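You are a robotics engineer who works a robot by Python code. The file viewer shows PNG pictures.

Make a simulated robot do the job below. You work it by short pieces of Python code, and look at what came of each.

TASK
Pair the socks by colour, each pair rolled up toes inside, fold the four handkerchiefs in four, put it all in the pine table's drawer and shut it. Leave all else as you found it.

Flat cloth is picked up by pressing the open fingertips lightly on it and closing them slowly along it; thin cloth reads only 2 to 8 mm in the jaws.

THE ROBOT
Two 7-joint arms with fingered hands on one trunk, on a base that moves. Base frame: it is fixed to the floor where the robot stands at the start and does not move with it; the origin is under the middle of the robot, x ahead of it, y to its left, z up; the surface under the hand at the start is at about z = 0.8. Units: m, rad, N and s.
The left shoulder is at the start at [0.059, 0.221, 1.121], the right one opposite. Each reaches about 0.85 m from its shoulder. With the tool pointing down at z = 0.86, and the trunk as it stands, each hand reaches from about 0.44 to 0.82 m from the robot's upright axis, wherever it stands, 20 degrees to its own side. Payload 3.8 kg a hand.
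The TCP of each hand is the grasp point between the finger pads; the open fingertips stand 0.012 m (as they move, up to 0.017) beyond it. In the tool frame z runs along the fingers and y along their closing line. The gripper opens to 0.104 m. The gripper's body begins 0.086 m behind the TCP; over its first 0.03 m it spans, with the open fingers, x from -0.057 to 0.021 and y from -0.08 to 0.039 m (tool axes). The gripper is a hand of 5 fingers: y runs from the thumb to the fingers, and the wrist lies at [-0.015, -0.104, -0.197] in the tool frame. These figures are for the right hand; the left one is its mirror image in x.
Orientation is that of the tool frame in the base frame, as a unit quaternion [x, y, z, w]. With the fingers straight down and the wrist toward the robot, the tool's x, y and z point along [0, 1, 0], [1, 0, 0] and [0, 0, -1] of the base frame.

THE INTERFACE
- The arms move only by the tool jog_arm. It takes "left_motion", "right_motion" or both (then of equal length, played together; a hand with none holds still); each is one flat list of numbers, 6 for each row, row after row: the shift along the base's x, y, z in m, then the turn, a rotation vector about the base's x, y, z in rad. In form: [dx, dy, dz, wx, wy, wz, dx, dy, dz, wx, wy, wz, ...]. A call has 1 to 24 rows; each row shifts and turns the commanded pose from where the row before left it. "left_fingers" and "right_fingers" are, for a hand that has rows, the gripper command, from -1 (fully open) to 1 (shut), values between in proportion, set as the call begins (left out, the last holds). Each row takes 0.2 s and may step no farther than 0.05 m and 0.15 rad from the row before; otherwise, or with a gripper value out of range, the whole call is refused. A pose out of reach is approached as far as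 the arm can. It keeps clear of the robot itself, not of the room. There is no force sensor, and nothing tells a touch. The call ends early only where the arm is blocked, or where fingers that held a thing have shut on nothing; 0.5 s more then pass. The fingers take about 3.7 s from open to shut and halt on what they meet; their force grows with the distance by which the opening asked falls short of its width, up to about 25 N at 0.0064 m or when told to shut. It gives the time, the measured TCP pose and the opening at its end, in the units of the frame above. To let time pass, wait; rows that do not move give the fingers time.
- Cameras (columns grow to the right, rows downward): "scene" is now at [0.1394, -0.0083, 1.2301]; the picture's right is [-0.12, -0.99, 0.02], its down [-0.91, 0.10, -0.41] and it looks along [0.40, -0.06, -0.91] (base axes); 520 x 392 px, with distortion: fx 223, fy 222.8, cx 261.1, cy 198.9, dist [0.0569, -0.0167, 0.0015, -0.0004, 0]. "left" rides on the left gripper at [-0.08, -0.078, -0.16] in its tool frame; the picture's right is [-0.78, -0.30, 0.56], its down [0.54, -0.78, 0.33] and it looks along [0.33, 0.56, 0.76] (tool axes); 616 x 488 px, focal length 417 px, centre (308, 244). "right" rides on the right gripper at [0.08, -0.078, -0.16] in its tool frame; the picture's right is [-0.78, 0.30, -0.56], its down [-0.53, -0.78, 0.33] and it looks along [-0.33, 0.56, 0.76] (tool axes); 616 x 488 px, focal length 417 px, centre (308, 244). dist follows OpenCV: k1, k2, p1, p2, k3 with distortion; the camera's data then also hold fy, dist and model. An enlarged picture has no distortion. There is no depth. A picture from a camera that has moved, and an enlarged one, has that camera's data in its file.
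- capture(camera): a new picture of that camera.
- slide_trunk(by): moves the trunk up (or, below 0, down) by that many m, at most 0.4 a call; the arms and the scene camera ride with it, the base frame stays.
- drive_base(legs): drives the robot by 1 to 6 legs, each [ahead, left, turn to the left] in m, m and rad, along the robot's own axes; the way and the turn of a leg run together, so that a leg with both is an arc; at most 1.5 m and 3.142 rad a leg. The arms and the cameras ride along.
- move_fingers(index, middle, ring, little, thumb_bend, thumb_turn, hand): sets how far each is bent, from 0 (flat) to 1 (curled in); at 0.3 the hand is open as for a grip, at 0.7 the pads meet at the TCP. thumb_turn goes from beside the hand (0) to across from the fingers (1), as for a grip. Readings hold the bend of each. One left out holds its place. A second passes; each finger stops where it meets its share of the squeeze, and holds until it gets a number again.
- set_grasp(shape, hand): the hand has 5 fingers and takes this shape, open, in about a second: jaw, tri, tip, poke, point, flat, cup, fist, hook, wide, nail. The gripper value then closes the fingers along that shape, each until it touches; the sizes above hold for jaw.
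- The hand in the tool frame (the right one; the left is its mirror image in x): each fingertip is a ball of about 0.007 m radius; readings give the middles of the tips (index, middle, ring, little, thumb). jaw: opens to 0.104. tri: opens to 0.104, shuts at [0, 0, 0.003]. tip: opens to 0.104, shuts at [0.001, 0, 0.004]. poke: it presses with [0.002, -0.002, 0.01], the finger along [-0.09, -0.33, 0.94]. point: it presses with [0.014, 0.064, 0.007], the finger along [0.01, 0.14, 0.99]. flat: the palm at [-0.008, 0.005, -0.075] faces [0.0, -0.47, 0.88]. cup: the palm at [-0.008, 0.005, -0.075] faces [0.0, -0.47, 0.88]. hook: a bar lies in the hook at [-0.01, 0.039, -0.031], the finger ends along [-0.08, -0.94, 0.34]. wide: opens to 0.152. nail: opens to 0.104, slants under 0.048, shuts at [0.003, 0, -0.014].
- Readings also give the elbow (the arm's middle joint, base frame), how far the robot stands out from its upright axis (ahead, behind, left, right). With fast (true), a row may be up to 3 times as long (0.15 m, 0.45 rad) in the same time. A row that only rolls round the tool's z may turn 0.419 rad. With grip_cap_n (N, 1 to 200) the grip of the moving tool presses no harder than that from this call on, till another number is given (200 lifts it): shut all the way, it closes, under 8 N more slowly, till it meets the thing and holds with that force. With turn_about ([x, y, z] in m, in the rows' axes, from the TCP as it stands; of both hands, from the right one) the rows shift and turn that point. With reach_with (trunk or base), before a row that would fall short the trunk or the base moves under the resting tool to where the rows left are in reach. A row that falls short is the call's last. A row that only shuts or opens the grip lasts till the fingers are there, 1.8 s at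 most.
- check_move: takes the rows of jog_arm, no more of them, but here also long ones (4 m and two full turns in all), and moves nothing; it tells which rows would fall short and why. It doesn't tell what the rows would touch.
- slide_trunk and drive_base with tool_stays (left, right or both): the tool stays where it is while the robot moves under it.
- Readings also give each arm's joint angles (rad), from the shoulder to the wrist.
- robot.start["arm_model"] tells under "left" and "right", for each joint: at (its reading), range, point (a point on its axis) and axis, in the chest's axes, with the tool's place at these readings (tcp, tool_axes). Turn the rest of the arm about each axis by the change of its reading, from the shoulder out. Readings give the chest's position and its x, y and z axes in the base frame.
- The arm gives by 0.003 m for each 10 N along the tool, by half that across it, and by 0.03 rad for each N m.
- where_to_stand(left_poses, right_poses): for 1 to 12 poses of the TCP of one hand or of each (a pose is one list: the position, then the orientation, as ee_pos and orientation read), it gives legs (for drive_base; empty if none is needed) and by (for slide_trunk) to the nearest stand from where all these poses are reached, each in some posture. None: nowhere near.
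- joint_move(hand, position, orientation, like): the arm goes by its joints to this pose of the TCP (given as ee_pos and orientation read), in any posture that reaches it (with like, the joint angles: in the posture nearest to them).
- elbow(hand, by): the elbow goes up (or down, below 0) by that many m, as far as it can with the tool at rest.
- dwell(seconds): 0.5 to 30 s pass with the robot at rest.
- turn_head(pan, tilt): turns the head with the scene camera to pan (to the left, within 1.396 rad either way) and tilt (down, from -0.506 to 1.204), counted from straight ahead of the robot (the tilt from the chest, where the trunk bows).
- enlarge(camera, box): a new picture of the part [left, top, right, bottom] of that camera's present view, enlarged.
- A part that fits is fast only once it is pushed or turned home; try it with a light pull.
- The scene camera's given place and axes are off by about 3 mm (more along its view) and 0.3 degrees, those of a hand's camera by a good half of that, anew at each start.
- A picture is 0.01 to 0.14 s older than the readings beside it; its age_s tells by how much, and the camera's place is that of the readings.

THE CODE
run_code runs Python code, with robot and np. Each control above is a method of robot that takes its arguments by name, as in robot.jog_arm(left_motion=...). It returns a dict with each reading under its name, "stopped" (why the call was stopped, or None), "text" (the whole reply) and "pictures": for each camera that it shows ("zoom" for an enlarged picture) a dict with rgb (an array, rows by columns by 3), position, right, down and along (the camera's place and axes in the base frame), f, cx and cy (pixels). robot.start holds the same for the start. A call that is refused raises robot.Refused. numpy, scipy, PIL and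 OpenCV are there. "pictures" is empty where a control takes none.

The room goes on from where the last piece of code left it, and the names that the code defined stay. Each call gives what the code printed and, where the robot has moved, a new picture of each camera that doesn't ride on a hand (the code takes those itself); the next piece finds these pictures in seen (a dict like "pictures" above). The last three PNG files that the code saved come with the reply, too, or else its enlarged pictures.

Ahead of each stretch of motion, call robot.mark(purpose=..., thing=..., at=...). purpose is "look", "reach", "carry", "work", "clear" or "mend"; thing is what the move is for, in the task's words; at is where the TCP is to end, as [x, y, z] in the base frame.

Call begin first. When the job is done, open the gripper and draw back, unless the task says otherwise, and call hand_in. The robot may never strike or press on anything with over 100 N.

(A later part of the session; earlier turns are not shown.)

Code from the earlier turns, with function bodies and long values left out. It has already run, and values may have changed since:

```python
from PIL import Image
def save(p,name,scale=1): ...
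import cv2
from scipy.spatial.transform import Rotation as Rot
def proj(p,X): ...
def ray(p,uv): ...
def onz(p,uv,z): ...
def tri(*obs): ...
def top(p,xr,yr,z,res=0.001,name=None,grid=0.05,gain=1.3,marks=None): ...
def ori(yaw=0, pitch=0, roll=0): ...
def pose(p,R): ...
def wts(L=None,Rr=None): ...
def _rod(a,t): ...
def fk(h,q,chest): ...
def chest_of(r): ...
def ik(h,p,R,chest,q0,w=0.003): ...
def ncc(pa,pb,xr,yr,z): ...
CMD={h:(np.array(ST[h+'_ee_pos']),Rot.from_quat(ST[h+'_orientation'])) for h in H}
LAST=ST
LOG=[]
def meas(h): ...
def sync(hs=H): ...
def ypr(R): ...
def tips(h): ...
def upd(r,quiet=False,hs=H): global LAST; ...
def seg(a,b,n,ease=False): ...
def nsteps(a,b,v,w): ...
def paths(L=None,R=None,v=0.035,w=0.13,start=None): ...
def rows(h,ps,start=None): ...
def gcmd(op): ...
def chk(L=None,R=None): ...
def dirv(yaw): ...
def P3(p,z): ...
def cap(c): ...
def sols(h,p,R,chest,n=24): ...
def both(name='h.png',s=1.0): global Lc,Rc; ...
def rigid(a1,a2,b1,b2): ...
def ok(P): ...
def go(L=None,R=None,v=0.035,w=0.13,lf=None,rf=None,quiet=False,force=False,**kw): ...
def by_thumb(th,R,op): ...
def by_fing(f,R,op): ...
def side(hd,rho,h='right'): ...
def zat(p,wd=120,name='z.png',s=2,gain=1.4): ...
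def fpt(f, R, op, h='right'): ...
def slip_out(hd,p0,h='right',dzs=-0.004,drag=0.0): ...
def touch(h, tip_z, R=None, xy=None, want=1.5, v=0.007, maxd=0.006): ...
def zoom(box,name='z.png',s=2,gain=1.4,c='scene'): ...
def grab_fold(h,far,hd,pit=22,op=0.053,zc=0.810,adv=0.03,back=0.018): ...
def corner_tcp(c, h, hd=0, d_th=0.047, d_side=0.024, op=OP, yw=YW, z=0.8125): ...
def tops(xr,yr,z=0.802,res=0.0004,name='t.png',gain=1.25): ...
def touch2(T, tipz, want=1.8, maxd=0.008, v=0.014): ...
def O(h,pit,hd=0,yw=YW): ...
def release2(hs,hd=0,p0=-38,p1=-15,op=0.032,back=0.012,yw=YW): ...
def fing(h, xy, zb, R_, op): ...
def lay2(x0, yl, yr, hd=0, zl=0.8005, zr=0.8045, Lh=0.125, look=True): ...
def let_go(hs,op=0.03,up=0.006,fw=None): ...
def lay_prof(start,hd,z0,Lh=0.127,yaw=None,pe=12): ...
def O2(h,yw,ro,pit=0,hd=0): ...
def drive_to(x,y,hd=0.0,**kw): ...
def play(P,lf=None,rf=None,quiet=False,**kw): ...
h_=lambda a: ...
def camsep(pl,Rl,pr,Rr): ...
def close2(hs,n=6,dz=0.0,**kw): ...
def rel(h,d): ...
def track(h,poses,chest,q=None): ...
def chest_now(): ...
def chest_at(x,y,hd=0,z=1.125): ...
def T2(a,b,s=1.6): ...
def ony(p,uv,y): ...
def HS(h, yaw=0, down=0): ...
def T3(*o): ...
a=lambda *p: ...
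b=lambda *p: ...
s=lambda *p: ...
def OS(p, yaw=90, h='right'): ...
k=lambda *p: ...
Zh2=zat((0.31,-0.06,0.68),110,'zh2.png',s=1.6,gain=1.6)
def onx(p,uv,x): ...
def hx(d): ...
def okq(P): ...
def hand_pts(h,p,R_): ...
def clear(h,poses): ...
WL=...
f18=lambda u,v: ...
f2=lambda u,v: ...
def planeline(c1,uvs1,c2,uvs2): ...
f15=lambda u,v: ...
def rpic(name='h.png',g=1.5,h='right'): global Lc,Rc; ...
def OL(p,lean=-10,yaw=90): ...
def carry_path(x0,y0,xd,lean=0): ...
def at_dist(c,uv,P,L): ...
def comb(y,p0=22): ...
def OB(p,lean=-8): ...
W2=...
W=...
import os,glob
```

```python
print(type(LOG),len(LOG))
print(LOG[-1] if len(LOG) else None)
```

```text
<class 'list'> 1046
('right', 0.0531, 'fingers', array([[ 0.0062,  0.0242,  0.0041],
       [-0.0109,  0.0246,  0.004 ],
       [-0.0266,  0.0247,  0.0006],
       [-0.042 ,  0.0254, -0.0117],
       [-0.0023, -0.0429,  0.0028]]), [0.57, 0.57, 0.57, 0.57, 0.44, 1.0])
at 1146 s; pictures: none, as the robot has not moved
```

```python
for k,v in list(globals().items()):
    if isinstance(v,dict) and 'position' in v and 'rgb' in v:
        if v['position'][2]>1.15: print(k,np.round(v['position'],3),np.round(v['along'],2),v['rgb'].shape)
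print(np.round(cap('scene')['position'],3))
```

```text
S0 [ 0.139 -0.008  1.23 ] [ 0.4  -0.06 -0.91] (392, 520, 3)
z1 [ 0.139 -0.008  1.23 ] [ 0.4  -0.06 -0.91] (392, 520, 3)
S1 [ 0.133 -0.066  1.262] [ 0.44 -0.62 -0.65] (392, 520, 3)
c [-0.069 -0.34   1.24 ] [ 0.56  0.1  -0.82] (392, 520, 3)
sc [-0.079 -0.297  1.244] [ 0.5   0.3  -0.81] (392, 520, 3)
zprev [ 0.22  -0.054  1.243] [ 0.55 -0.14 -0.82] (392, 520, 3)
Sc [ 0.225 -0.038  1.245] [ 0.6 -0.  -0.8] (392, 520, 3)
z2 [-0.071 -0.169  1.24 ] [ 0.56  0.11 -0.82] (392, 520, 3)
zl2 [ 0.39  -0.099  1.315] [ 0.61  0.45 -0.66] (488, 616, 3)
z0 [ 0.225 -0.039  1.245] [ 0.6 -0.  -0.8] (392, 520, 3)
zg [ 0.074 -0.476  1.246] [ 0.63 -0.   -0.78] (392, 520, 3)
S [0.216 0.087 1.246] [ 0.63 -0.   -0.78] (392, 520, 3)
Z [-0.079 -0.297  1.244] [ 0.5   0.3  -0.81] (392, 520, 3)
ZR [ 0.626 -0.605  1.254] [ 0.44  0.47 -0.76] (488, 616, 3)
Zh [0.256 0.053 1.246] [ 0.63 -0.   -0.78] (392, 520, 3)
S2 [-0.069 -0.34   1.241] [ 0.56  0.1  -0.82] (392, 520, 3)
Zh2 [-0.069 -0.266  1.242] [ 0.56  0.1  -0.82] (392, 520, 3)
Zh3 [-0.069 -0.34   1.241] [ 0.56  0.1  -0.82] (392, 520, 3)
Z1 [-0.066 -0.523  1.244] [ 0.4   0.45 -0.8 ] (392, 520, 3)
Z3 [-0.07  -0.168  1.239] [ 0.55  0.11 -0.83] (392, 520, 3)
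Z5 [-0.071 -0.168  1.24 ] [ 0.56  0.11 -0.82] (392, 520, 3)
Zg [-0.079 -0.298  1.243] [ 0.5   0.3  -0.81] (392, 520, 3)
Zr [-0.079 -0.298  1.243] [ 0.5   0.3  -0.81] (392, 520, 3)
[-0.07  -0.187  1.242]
at 1146 s; pictures: none, as the robot has not moved
```

```python
S=cap('scene')
for uv in [(101,213),(70,245),(45,275),(65,172)]:
    print(uv,np.round(onz(S,uv,0.0),3) if True else '')
Image.fromarray(np.clip(S['rgb'].astype(float)*1.8,0,255).astype(np.uint8)).resize((1040,784),Image.LANCZOS).save('s.png')
print([ (np.round(p,3),np.round(ypr(R),0)) for p,R in WL])
print(LAST['left_joint angles'],LAST['left_elbow'])
```

```text
(101, 213) [0.165 1.242 0.   ]
(70, 245) [-0.082  1.23   0.   ]
(45, 275) [-0.268  1.199  0.   ]
(65, 172) [0.333 1.831 0.   ]
[(array([-0.045, -0.086,  0.726]), array([  1., -68.,   0.])), (array([-0.045, -0.012,  0.817]), array([  5., -58.,   0.])), (array([-0.014,  0.043,  0.849]), array([ -1., -57.,  21.])), (array([0.04 , 0.093, 0.852]), array([ -0., -53.,  34.])), (array([0.1  , 0.121, 0.853]), array([  6., -47.,  39.])), (array([0.151, 0.142, 0.851]), array([ 15., -40.,  41.])), (array([0.182, 0.148, 0.853]), array([ 22., -32.,  39.])), (array([0.21 , 0.138, 0.856]), array([ 27., -22.,  34.])), (array([0.236, 0.119, 0.868]), array([ 27., -14.,  28.])), (array([0.262, 0.094, 0.881]), array([24., -8., 19.])), (array([0.284, 0.068, 0.899]), array([18., -6., 10.])), (array([0.3 , 0.05, 0.93]), array([ 10., -10.,   0.]))]
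[1.297, 1.271, -1.765, 2.428, 0.056, -1.152, 1.604] [-0.0541, 0.269, 1.065]
at 1146 s; pictures: s.png
```

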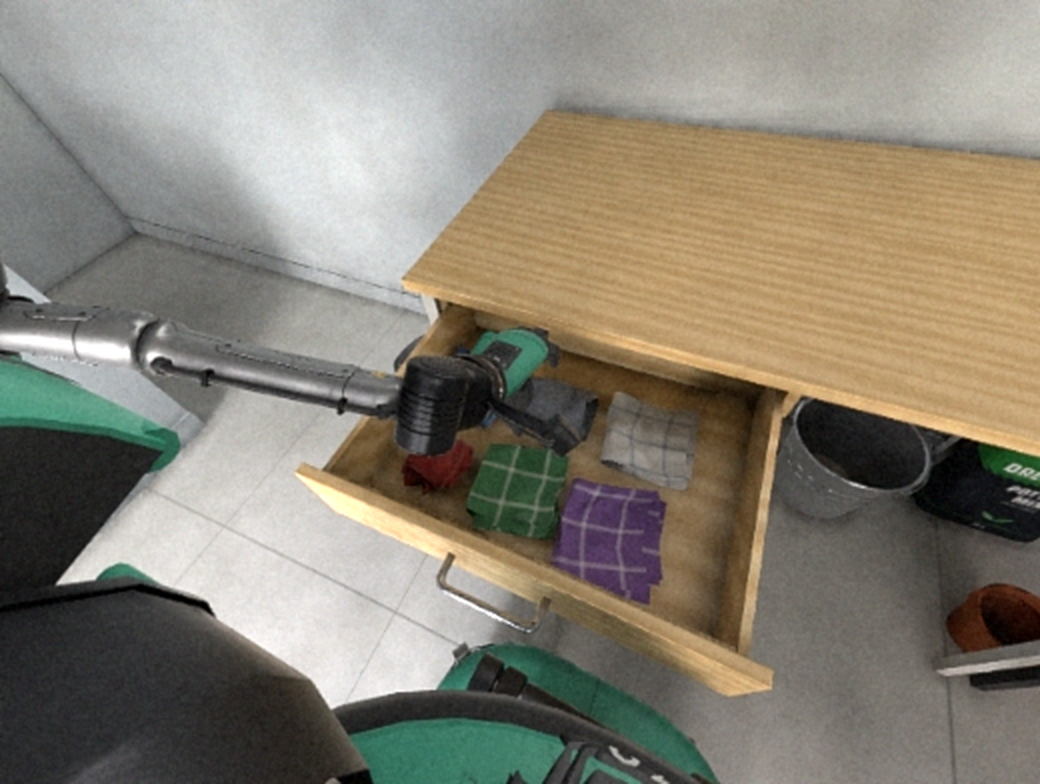

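```python
res=[]
for y in (0.03,0.06,0.10):
  for pit in (-45,-55,-68):
    for yw in (0,-15):
        R=ori(yw,pit)
        W=[(np.array([0.17,0.02,0.86]),ori(yw*0.3,-25)),(np.array([0.05,y+0.02,0.875]),ori(yw,(pit-25)/2)),(np.array([-0.03,y,0.84]),R),(np.array([-0.035,y,0.78]),R),(np.array([-0.025,y,0.715]),R),(np.array([0.15,y,0.715]),R),(np.array([0.335,y,0.715]),R)]
        ok,t=okq({'left':W})
        print(y,pit,yw,ok,'' if ok else t[:200].replace('\n',' '))
```

```text
0.03 -45 0 False left hand would fall short: row 1, 2, 3, 4, 5, 6 (row 1: joint 4 at its end (1 is at the shoulder); short by 0.071 m and 0.14 rad; another posture of the arm reaches the last pose; with reach_with the
0.03 -45 -15 False left hand would fall short: row 1, 2, 3, 4, 5, 6 (row 1: joint 4 at its end (1 is at the shoulder); short by 0.07 m and 0.157 rad; another posture of the arm reaches the last pose; with reach_with the
0.03 -55 0 False left hand would fall short: row 1, 2, 3, 4, 5, 6 (row 1: joint 4 at its end (1 is at the shoulder); short by 0.071 m and 0.14 rad; another posture of the arm reaches the last pose; with reach_with the
0.03 -55 -15 False left hand would fall short: row 1, 2, 3, 4, 5, 6 (row 1: joint 4 at its end (1 is at the shoulder); short by 0.07 m and 0.157 rad; another posture of the arm reaches the last pose; with reach_with the
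0.03 -68 0 False left hand would fall short: row 1, 2, 3, 4, 5, 6 (row 1: joint 4 at its end (1 is at the shoulder); short by 0.071 m and 0.14 rad; another posture of the arm reaches the last pose; with reach_with the
0.03 -68 -15 False left hand would fall short: row 1, 2, 3, 4, 5, 6 (row 1: joint 4 at its end (1 is at the shoulder); short by 0.07 m and 0.157 rad; another posture of the arm reaches the last pose; with reach_with the
0.06 -45 0 False left hand would fall short: row 1, 2, 3, 4, 5, 6 (row 1: joint 4 at its end (1 is at the shoulder); short by 0.071 m and 0.14 rad; another posture of the arm reaches the last pose; with reach_with the
0.06 -45 -15 False left hand would fall short: row 1, 2, 3, 4, 5, 6 (row 1: joint 4 at its end (1 is at the shoulder); short by 0.07 m and 0.157 rad; another posture of the arm reaches the last pose; with reach_with the
0.06 -55 0 False left hand would fall short: row 1, 2, 3, 4, 5, 6 (row 1: joint 4 at its end (1 is at the shoulder); short by 0.071 m and 0.14 rad; another posture of the arm reaches the last pose; with reach_with the
0.06 -55 -15 False left hand would fall short: row 1, 2, 3, 4, 5, 6 (row 1: joint 4 at its end (1 is at the shoulder); short by 0.07 m and 0.157 rad; another posture of the arm reaches the last pose; with reach_with the
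0.06 -68 0 False left hand would fall short: row 1, 2, 3, 4, 5, 6 (row 1: joint 4 at its end (1 is at the shoulder); short by 0.071 m and 0.14 rad; another posture of the arm reaches the last pose; with reach_with the
0.06 -68 -15 False left hand would fall short: row 1, 2, 3, 4, 5 (row 1: joint 4 at its end (1 is at the shoulder); short by 0.07 m and 0.157 rad; another posture of the arm reaches the last pose; with reach_with the ro
0.1 -45 0 False left hand would fall short: row 1, 2, 3, 4, 5, 6 (row 1: joint 4 at its end (1 is at the shoulder); short by 0.071 m and 0.14 rad; another posture of the arm reaches the last pose; with reach_with the
0.1 -45 -15 False left hand would fall short: row 1, 2, 3, 4, 5, 6 (row 1: joint 4 at its end (1 is at the shoulder); short by 0.07 m and 0.157 rad; another posture of the arm reaches the last pose; with reach_with the
0.1 -55 0 False left hand would fall short: row 1, 2, 3, 4, 5, 6 (row 1: joint 4 at its end (1 is at the shoulder); short by 0.071 m and 0.14 rad; another posture of the arm reaches the last pose; with reach_with the
0.1 -55 -15 False left hand would fall short: row 1, 2, 3, 4, 5, 6 (row 1: joint 4 at its end (1 is at the shoulder); short by 0.07 m and 0.157 rad; another posture of the arm reaches the last pose; with reach_with the
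0.1 -68 0 False left hand would fall short: row 1, 2, 3, 4, 5, 6 (row 1: joint 4 at its end (1 is at the shoulder); short by 0.071 m and 0.14 rad; another posture of the arm reaches the last pose; with reach_with the
0.1 -68 -15 False left hand would fall short: row 1, 2, 3, 4, 5 (row 1: joint 4 at its end (1 is at the shoulder); short by 0.07 m and 0.157 rad; another posture of the arm reaches the last pose; with reach_with the ro
at 1146 s; pictures: scene
```

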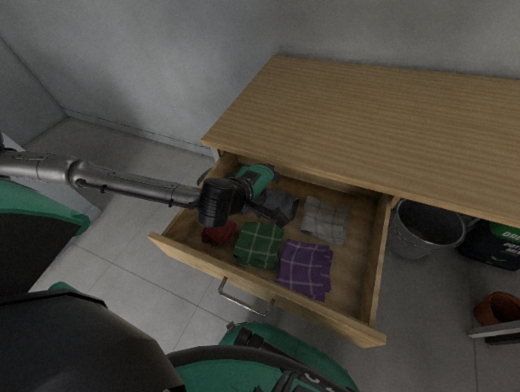

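```python
def mk(y,pit,yw,ym,ywm):
    R=ori(yw,pit)
    A=[(np.array([0.215,0.03,0.825]),ori(ywm*0.6,-22)),(np.array([0.18,ym-0.02,0.85]),ori(ywm,-36)),(np.array([0.09,ym,0.865]),ori(ywm,(pit-36)/2-4)),(np.array([-0.02,(y+ym)/2,0.85]),ori((yw+ywm)/2,pit)),(np.array([-0.035,y,0.78]),R),(np.array([-0.025,y,0.715]),R)]
    B=[(np.array([0.15,y,0.715]),R),(np.array([0.335,y,0.715]),R)]
    return A,B
for y,pit,yw,ym,ywm in [(0.06,-55,0,0.11,-25),(0.06,-65,0,0.11,-25),(0.08,-55,-10,0.12,-25),(0.08,-65,-10,0.12,-25),(0.08,-55,0,0.16,-10),(0.08,-65,0,0.16,-10),(0.08,-45,-10,0.14,-30),(0.1,-60,0,0.18,-20)]:
    A,B=mk(y,pit,yw,ym,ywm)
    ok,t=okq({'left':A+B})
    print(y,pit,yw,ym,ywm,ok,'' if ok else t[:230].replace('\n',' '))
```

```text
0.06 -55 0 0.11 -25 True 
0.06 -65 0 0.11 -25 True 
0.08 -55 -10 0.12 -25 True 
0.08 -65 -10 0.12 -25 True 
0.08 -55 0 0.16 -10 True 
0.08 -65 0 0.16 -10 True 
0.08 -45 -10 0.14 -30 True 
0.1 -60 0 0.18 -20 True
at 1146 s; pictures: scene
```

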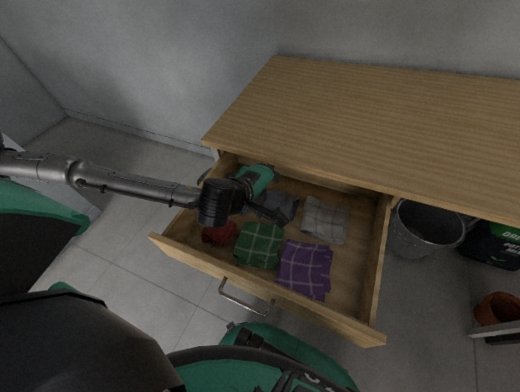

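```python
A,B=mk(0.06,-65,0,0.11,-25)
Pp=paths({'left':A},0.035,0.13) if False else None
from scipy.spatial.transform import Slerp
pts_=[CMD['left']]+A
fine=[]
for (pa,Ra),(pb,Rb) in zip(pts_[:-1],pts_[1:]):
    sl=Slerp([0,1],Rot.concatenate([Ra,Rb]))
    for s in (0.25,0.5,0.75,1.0): fine.append((pa+(pb-pa)*s,sl(s)))
print(clear('left',fine))
```

```text
[('top', 0.079), ('top', 0.075), ('top', 0.074), ('top', 0.074), ('lwall', 0.074), ('lwall', 0.066), ('lwall', 0.061), ('lwall', 0.059), ('lwall', 0.06), ('lwall', 0.062), ('lwall', 0.064), ('front', 0.058), ('front', 0.049), ('front', 0.044), ('front', 0.041), ('front', 0.049), ('front', 0.044), ('front', 0.047), ('front', 0.048), ('front', 0.041), ('front', 0.033), ('front', 0.03), ('front', 0.028), ('front', 0.025)]
at 1146 s; pictures: none, as the robot has not moved
```

```python
robot.mark(purpose="reach",thing="the pine table's drawer",at=[-0.025,0.06,0.715])
go(L=A,v=0.03,w=0.12,lf=gcmd(0.012))
print(LAST['left_opening'],LAST['left_elbow'])
zat([0.20,-0.06,0.67],190,'z.png',2,2.0)
```

```text
Traceback (most recent call last):
  File "code436", line 2, in <module>
    go(L=A,v=0.03,w=0.12,lf=gcmd(0.012))
    ~~^^^^^^^^^^^^^^^^^^^^^^^^^^^^^^^^^^
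  File "code16", line 12, in go
    if not force and not ok(P): raise RuntimeError('out of reach')
                         ~~^^^
TypeError: 'bool' object is not callable
at 1146 s; pictures: none, as the robot has not moved
```

```python
def ok(P):
    g_,t_=okq(P)
    if not g_: print(t_)
    return g_
go(L=A,v=0.03,w=0.12,lf=gcmd(0.012))
print(LAST['left_opening'],LAST['left_elbow'])
zat([0.20,-0.06,0.67],190,'z.png',2,2.0)
```

```text
L [-0.0251  0.0582  0.7158] ypr [  0.2 -65.   -0.1] err mm [-0.1 -1.8  0.8] op 0.0116 tipz [0.7186 0.7194 0.7208 0.7286 0.6942]
t 1150.9 base [-0.2148, -0.2248, 0.001] chest [-0.1941, -0.2219, 1.126]
0.0116 [-0.176, 0.2519, 0.972]
at 1151 s; pictures: scene, z.png
```

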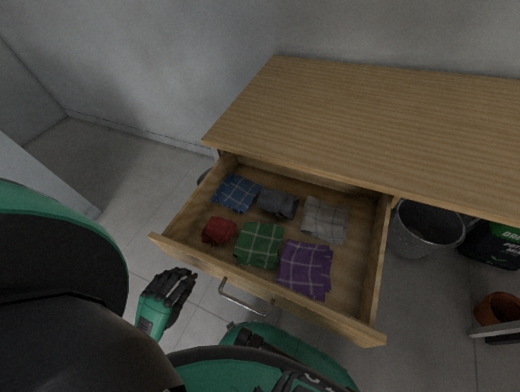

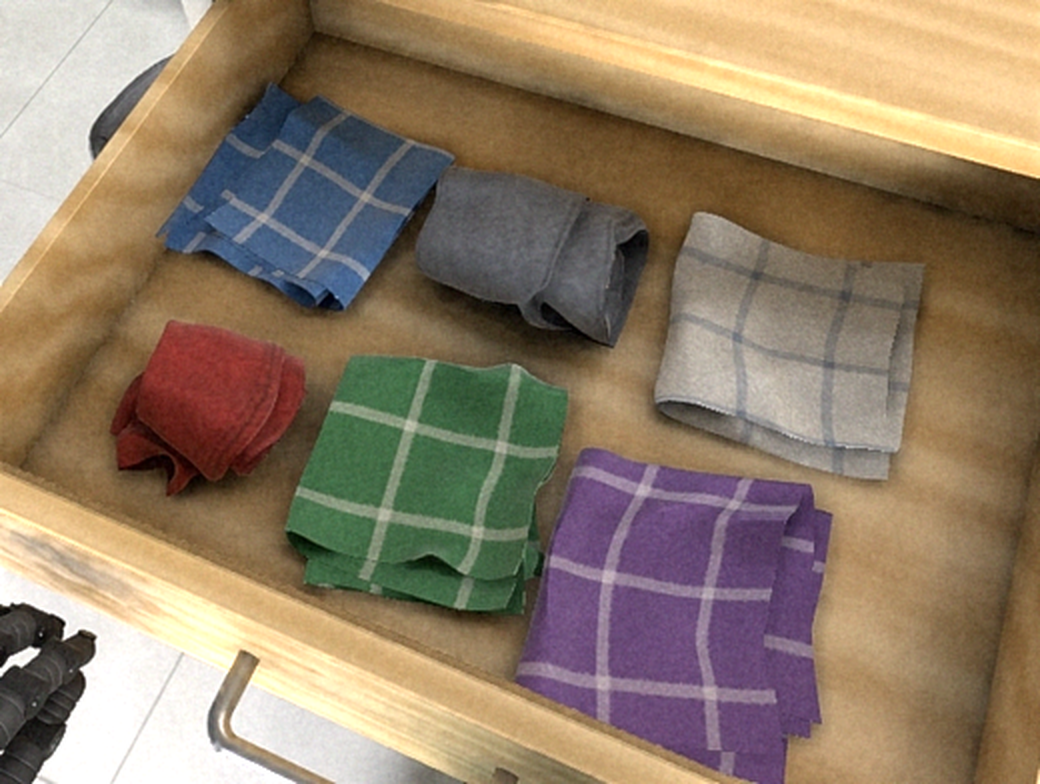

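```python
RP_=ori(0,-65)
robot.mark(purpose="work",thing="the pine table's drawer",at=[0.332,0.06,0.715])
p0_=CMD['left'][0].copy()
xs=[-0.017,-0.009,-0.003,0.002,0.006,0.010,0.015,0.021,0.029,0.039]+list(np.arange(0.051,0.29,0.013))+[0.296,0.304,0.31]
P_={'left':[(np.array([x,0.06,0.715]),RP_) for x in xs]}
print(len(xs),okq({'left':[P_['left'][i] for i in (0,10,20,-1)]})[0])
play(P_)
print(LAST['stopped'],LAST['left_ee_pos'],LAST['left_opening'],LAST['left_bend'])
zat([0.33,-0.06,0.74],220,'z.png',2,1.8)
rpic('h.png',1.5,'left')
```

```text
32 True
L [0.3091 0.058  0.7156] ypr [ -0.  -65.    0.2] err mm [-0.9 -2.   0.6] op 0.0136 tipz [0.7191 0.7183 0.7207 0.7285 0.694 ]
t 1158.1 base [-0.2148, -0.2248, 0.001] chest [-0.194, -0.2221, 1.1255]
None [0.3091, 0.058, 0.7156] 0.0136 [0.66, 0.65, 0.65, 0.65, 0.65, 1.0]
at 1158 s; pictures: scene, z.png, h.png
```

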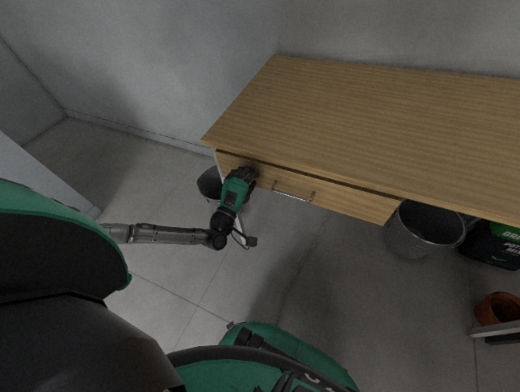

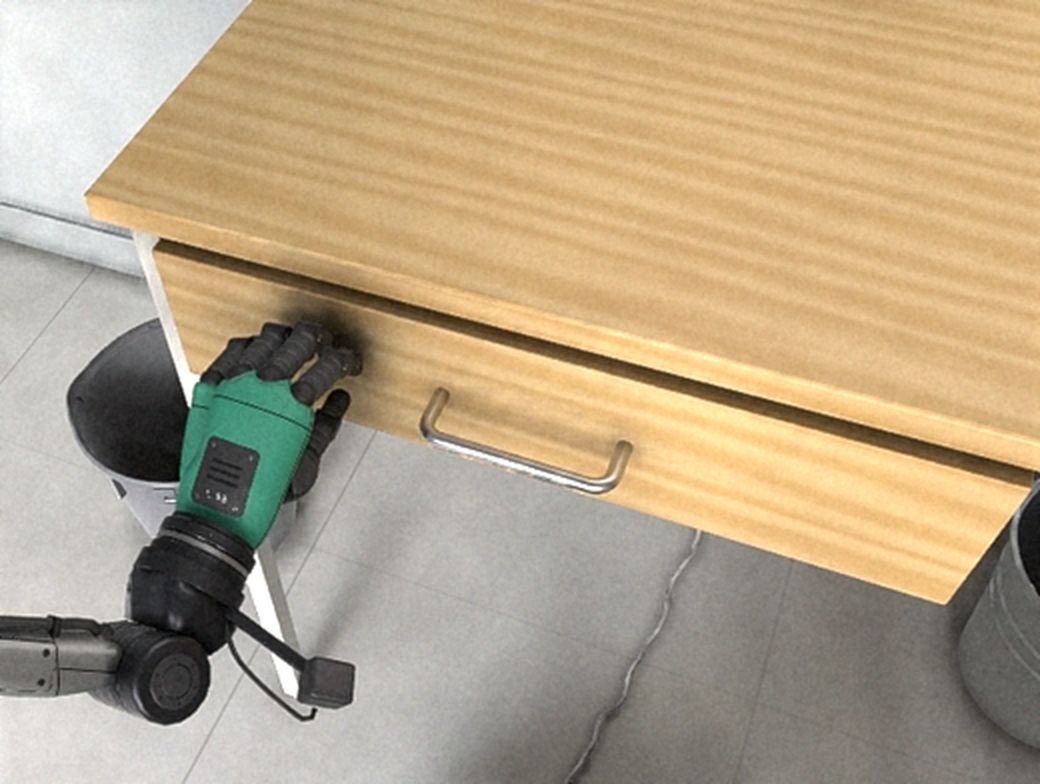

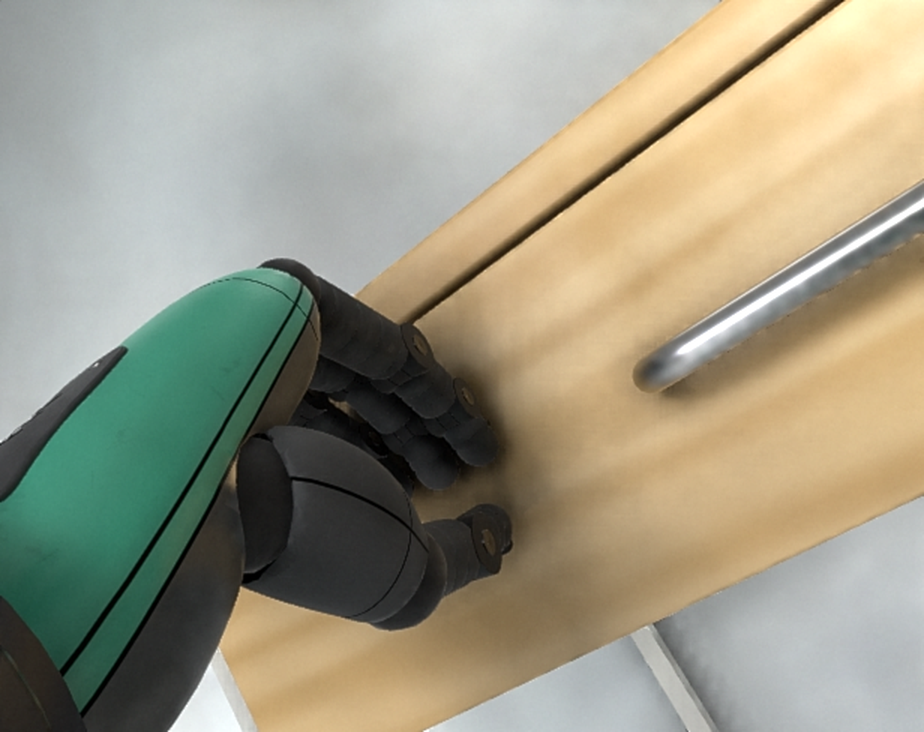

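```python
def hpic():
    S_=cap('scene'); uv=proj(S_,np.array([0.315,-0.063,0.713]))
    uv=np.ravel(uv)
    return uv
uvh=hpic(); box=[int(uvh[0]-40),int(uvh[1]-30),int(uvh[0]+40),int(uvh[1]+30)]
def hz():
    return list(robot.enlarge(camera='scene',box=box)['pictures'].values())[0]
HZ=[hz()]
play({'left':[(np.array([x,0.06,0.715]),RP_) for x in (0.314,0.318,0.322,0.325,0.328,0.330)]})
HZ.append(hz())
print(LAST['left_bend'],LAST['left_fingertips'])
Image.fromarray(np.hstack([np.clip(h_['rgb']*1.8,0,255).astype(np.uint8) for h_ in HZ])).save('z.png')
rpic('h.png',1.5,'left')
```

```text
L [0.3218 0.0577 0.7183] ypr [  0.  -65.4   0. ] err mm [-8.2 -2.3  3.3] op 0.0133 tipz [0.7196 0.7193 0.7234 0.7311 0.6967]
t 1159.8 base [-0.215, -0.2248, 0.001] chest [-0.1965, -0.2224, 1.1256]
[0.7, 0.69, 0.65, 0.65, 0.65, 1.0] [[-0.0056, 0.0101, 0.0022], [0.0112, 0.0098, 0.0021], [0.0286, 0.0134, 0.0003], [0.0432, 0.0165, -0.0116], [-0.0004, -0.0144, 0.0037]]
at 1160 s; pictures: scene, z.png, h.png
```

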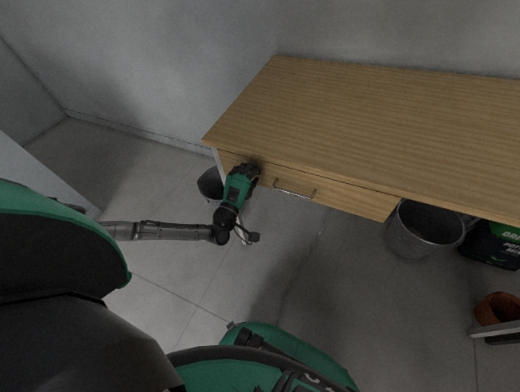

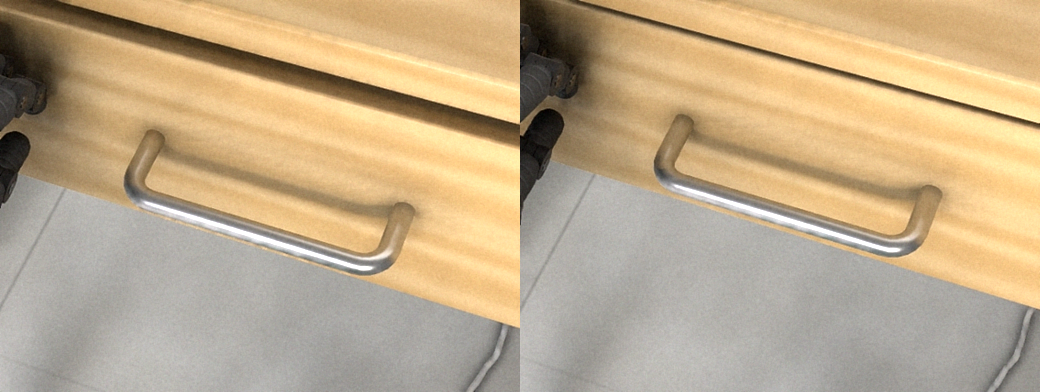

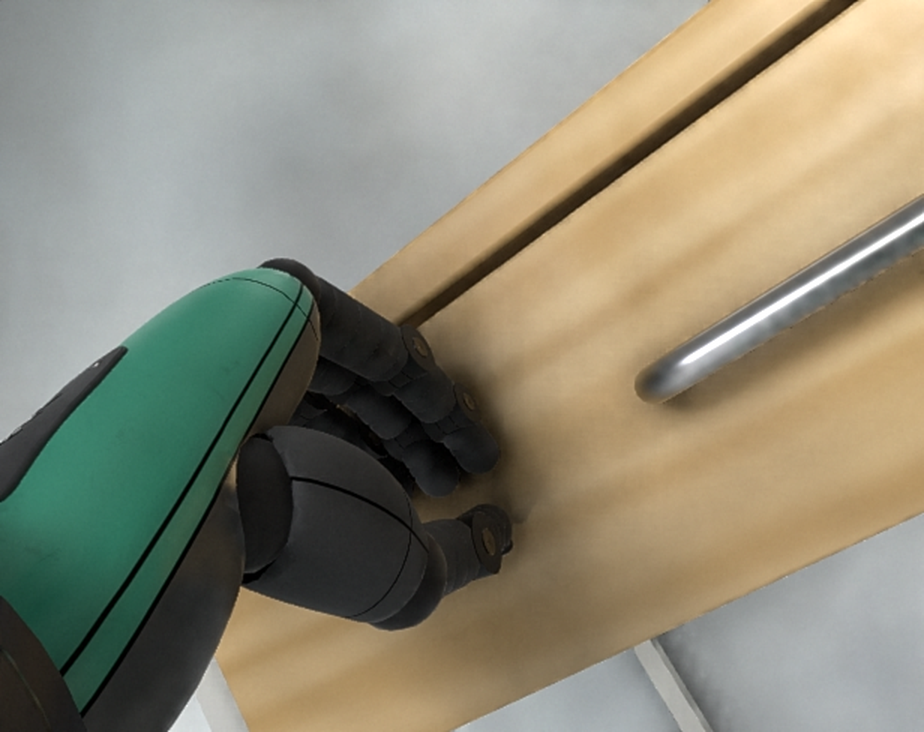

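```python
robot.mark(purpose="clear",thing="the pine table's drawer",at=[0.18,0.08,0.76])
go(L=[(np.array([0.305,0.06,0.716]),RP_)],v=0.0125,quiet=True)
go(L=[(np.array([0.18,0.08,0.76]),ori(0,-60))],v=0.025,lf=-1)
Hn=hz()
Zs=Zh2
def mark(cam):
    im=np.clip(cam['rgb']*1.8,0,255).astype(np.uint8).copy()
    for q_ in ([0.3065,-0.063,0.713],[0.3065,-0.02,0.713],[0.3065,-0.106,0.713]):
        u=np.ravel(proj(cam,np.array(q_))); cv2.circle(im,(int(round(u[0])),int(round(u[1]))),2,(255,0,0),-1)
    return im
Image.fromarray(np.hstack([mark(Zs),mark(Hn)])).resize((1560,588),Image.LANCZOS).save('z.png')
print(LAST['left_opening'],LAST['right_opening'],LAST['right_shape'])
```

```text
L [0.18   0.0779 0.7608] ypr [  0.2 -59.8  -0. ] err mm [ 0.  -2.1  0.8] op 0.1041 tipz [0.8032 0.8029 0.8036 0.8094 0.7008]
t 1162.6 base [-0.2148, -0.2248, 0.001] chest [-0.1938, -0.2219, 1.1253]
0.1041 0.0531 fingers
at 1163 s; pictures: scene, z.png
```

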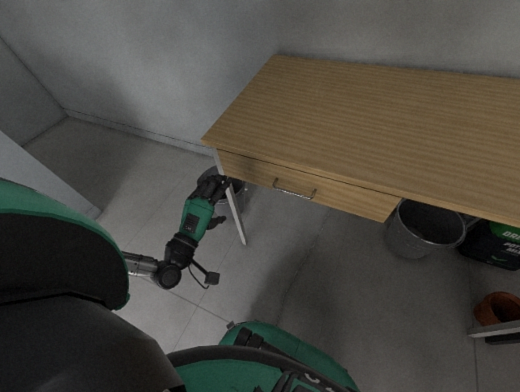

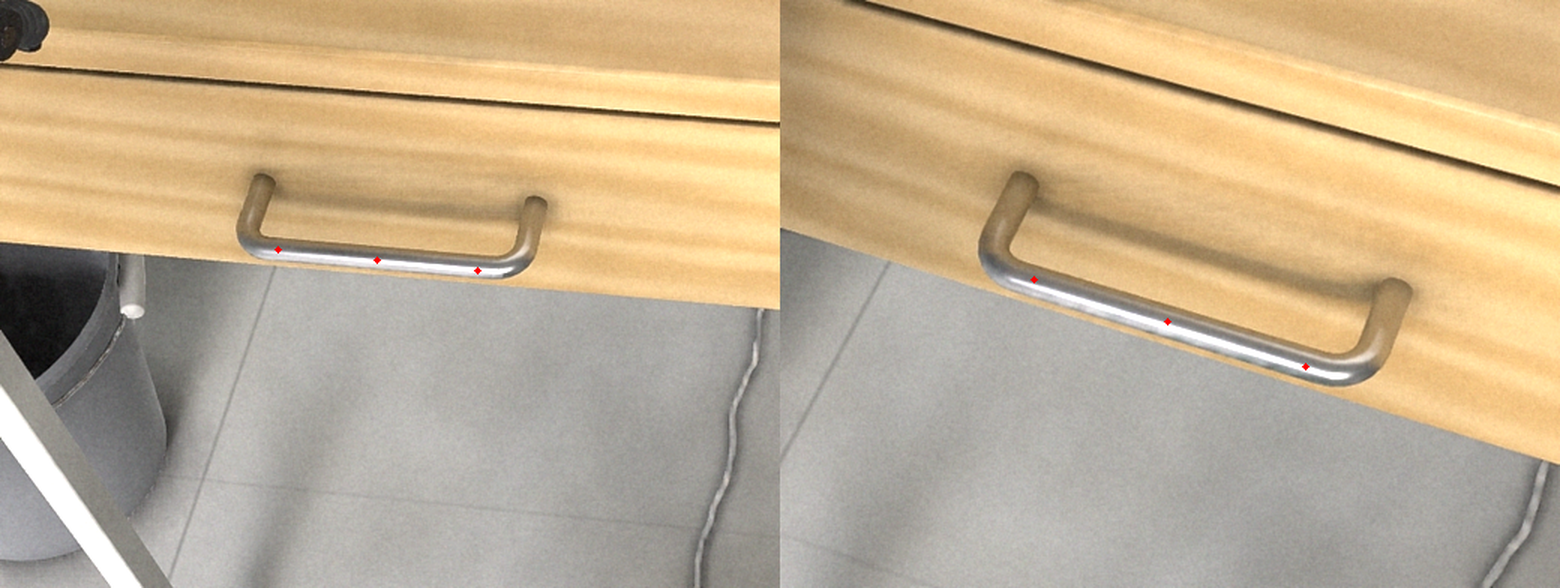

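```python
robot.mark(purpose="clear",thing="right hand, empty",at=[0.188,-0.561,0.961])
r=robot.jog_arm(right_motion=[0]*6,right_fingers=-1); upd(r,True)
print(LAST['left_opening'],LAST['right_opening'])
rpic('h.png',1.3,'right')
S=cap('scene')
Image.fromarray(np.clip(S['rgb'].astype(float)*1.7,0,255).astype(np.uint8)).resize((1040,784),Image.LANCZOS).save('s.png')
```

```text
0.1041 0.1015
at 1164 s; pictures: scene, h.png, s.png
```

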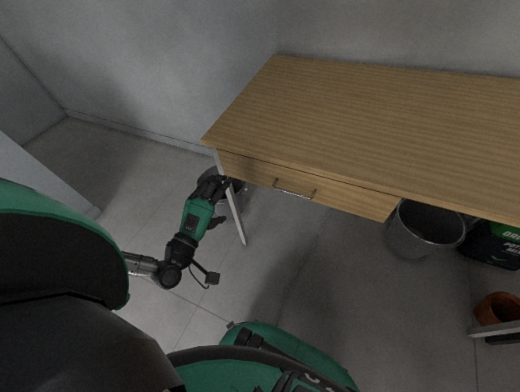

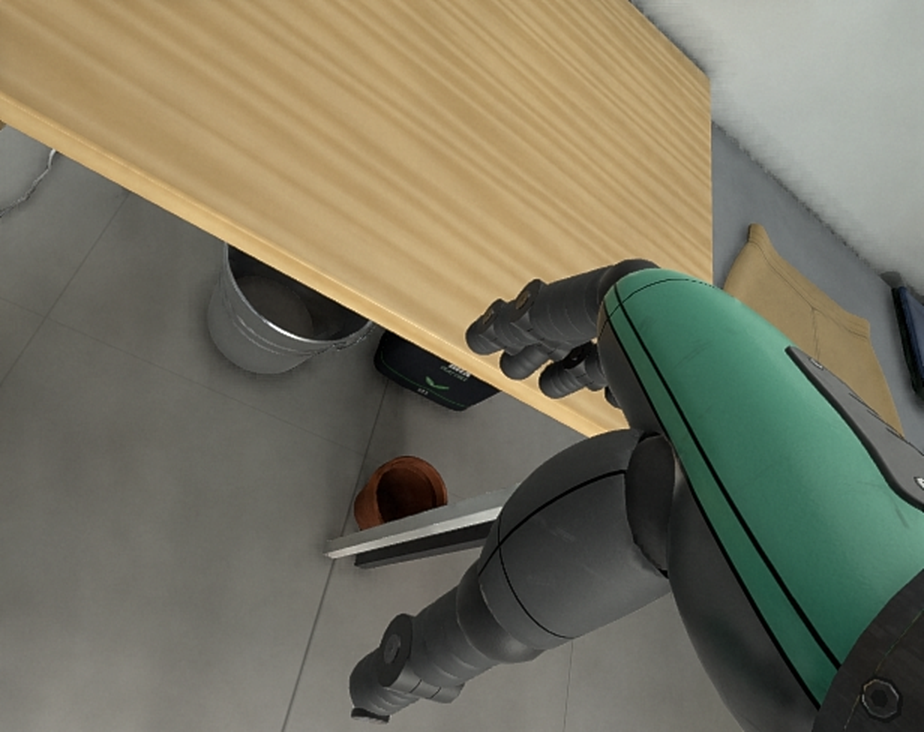

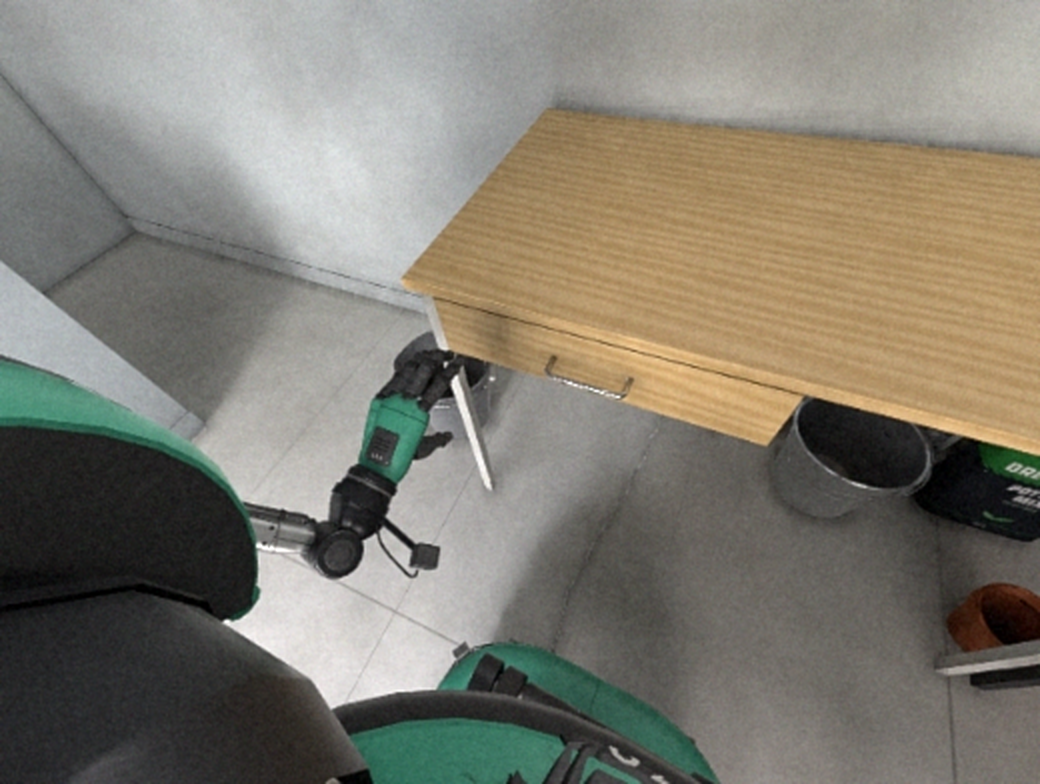

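Request:
hand_in()

```text
Handed in.
```

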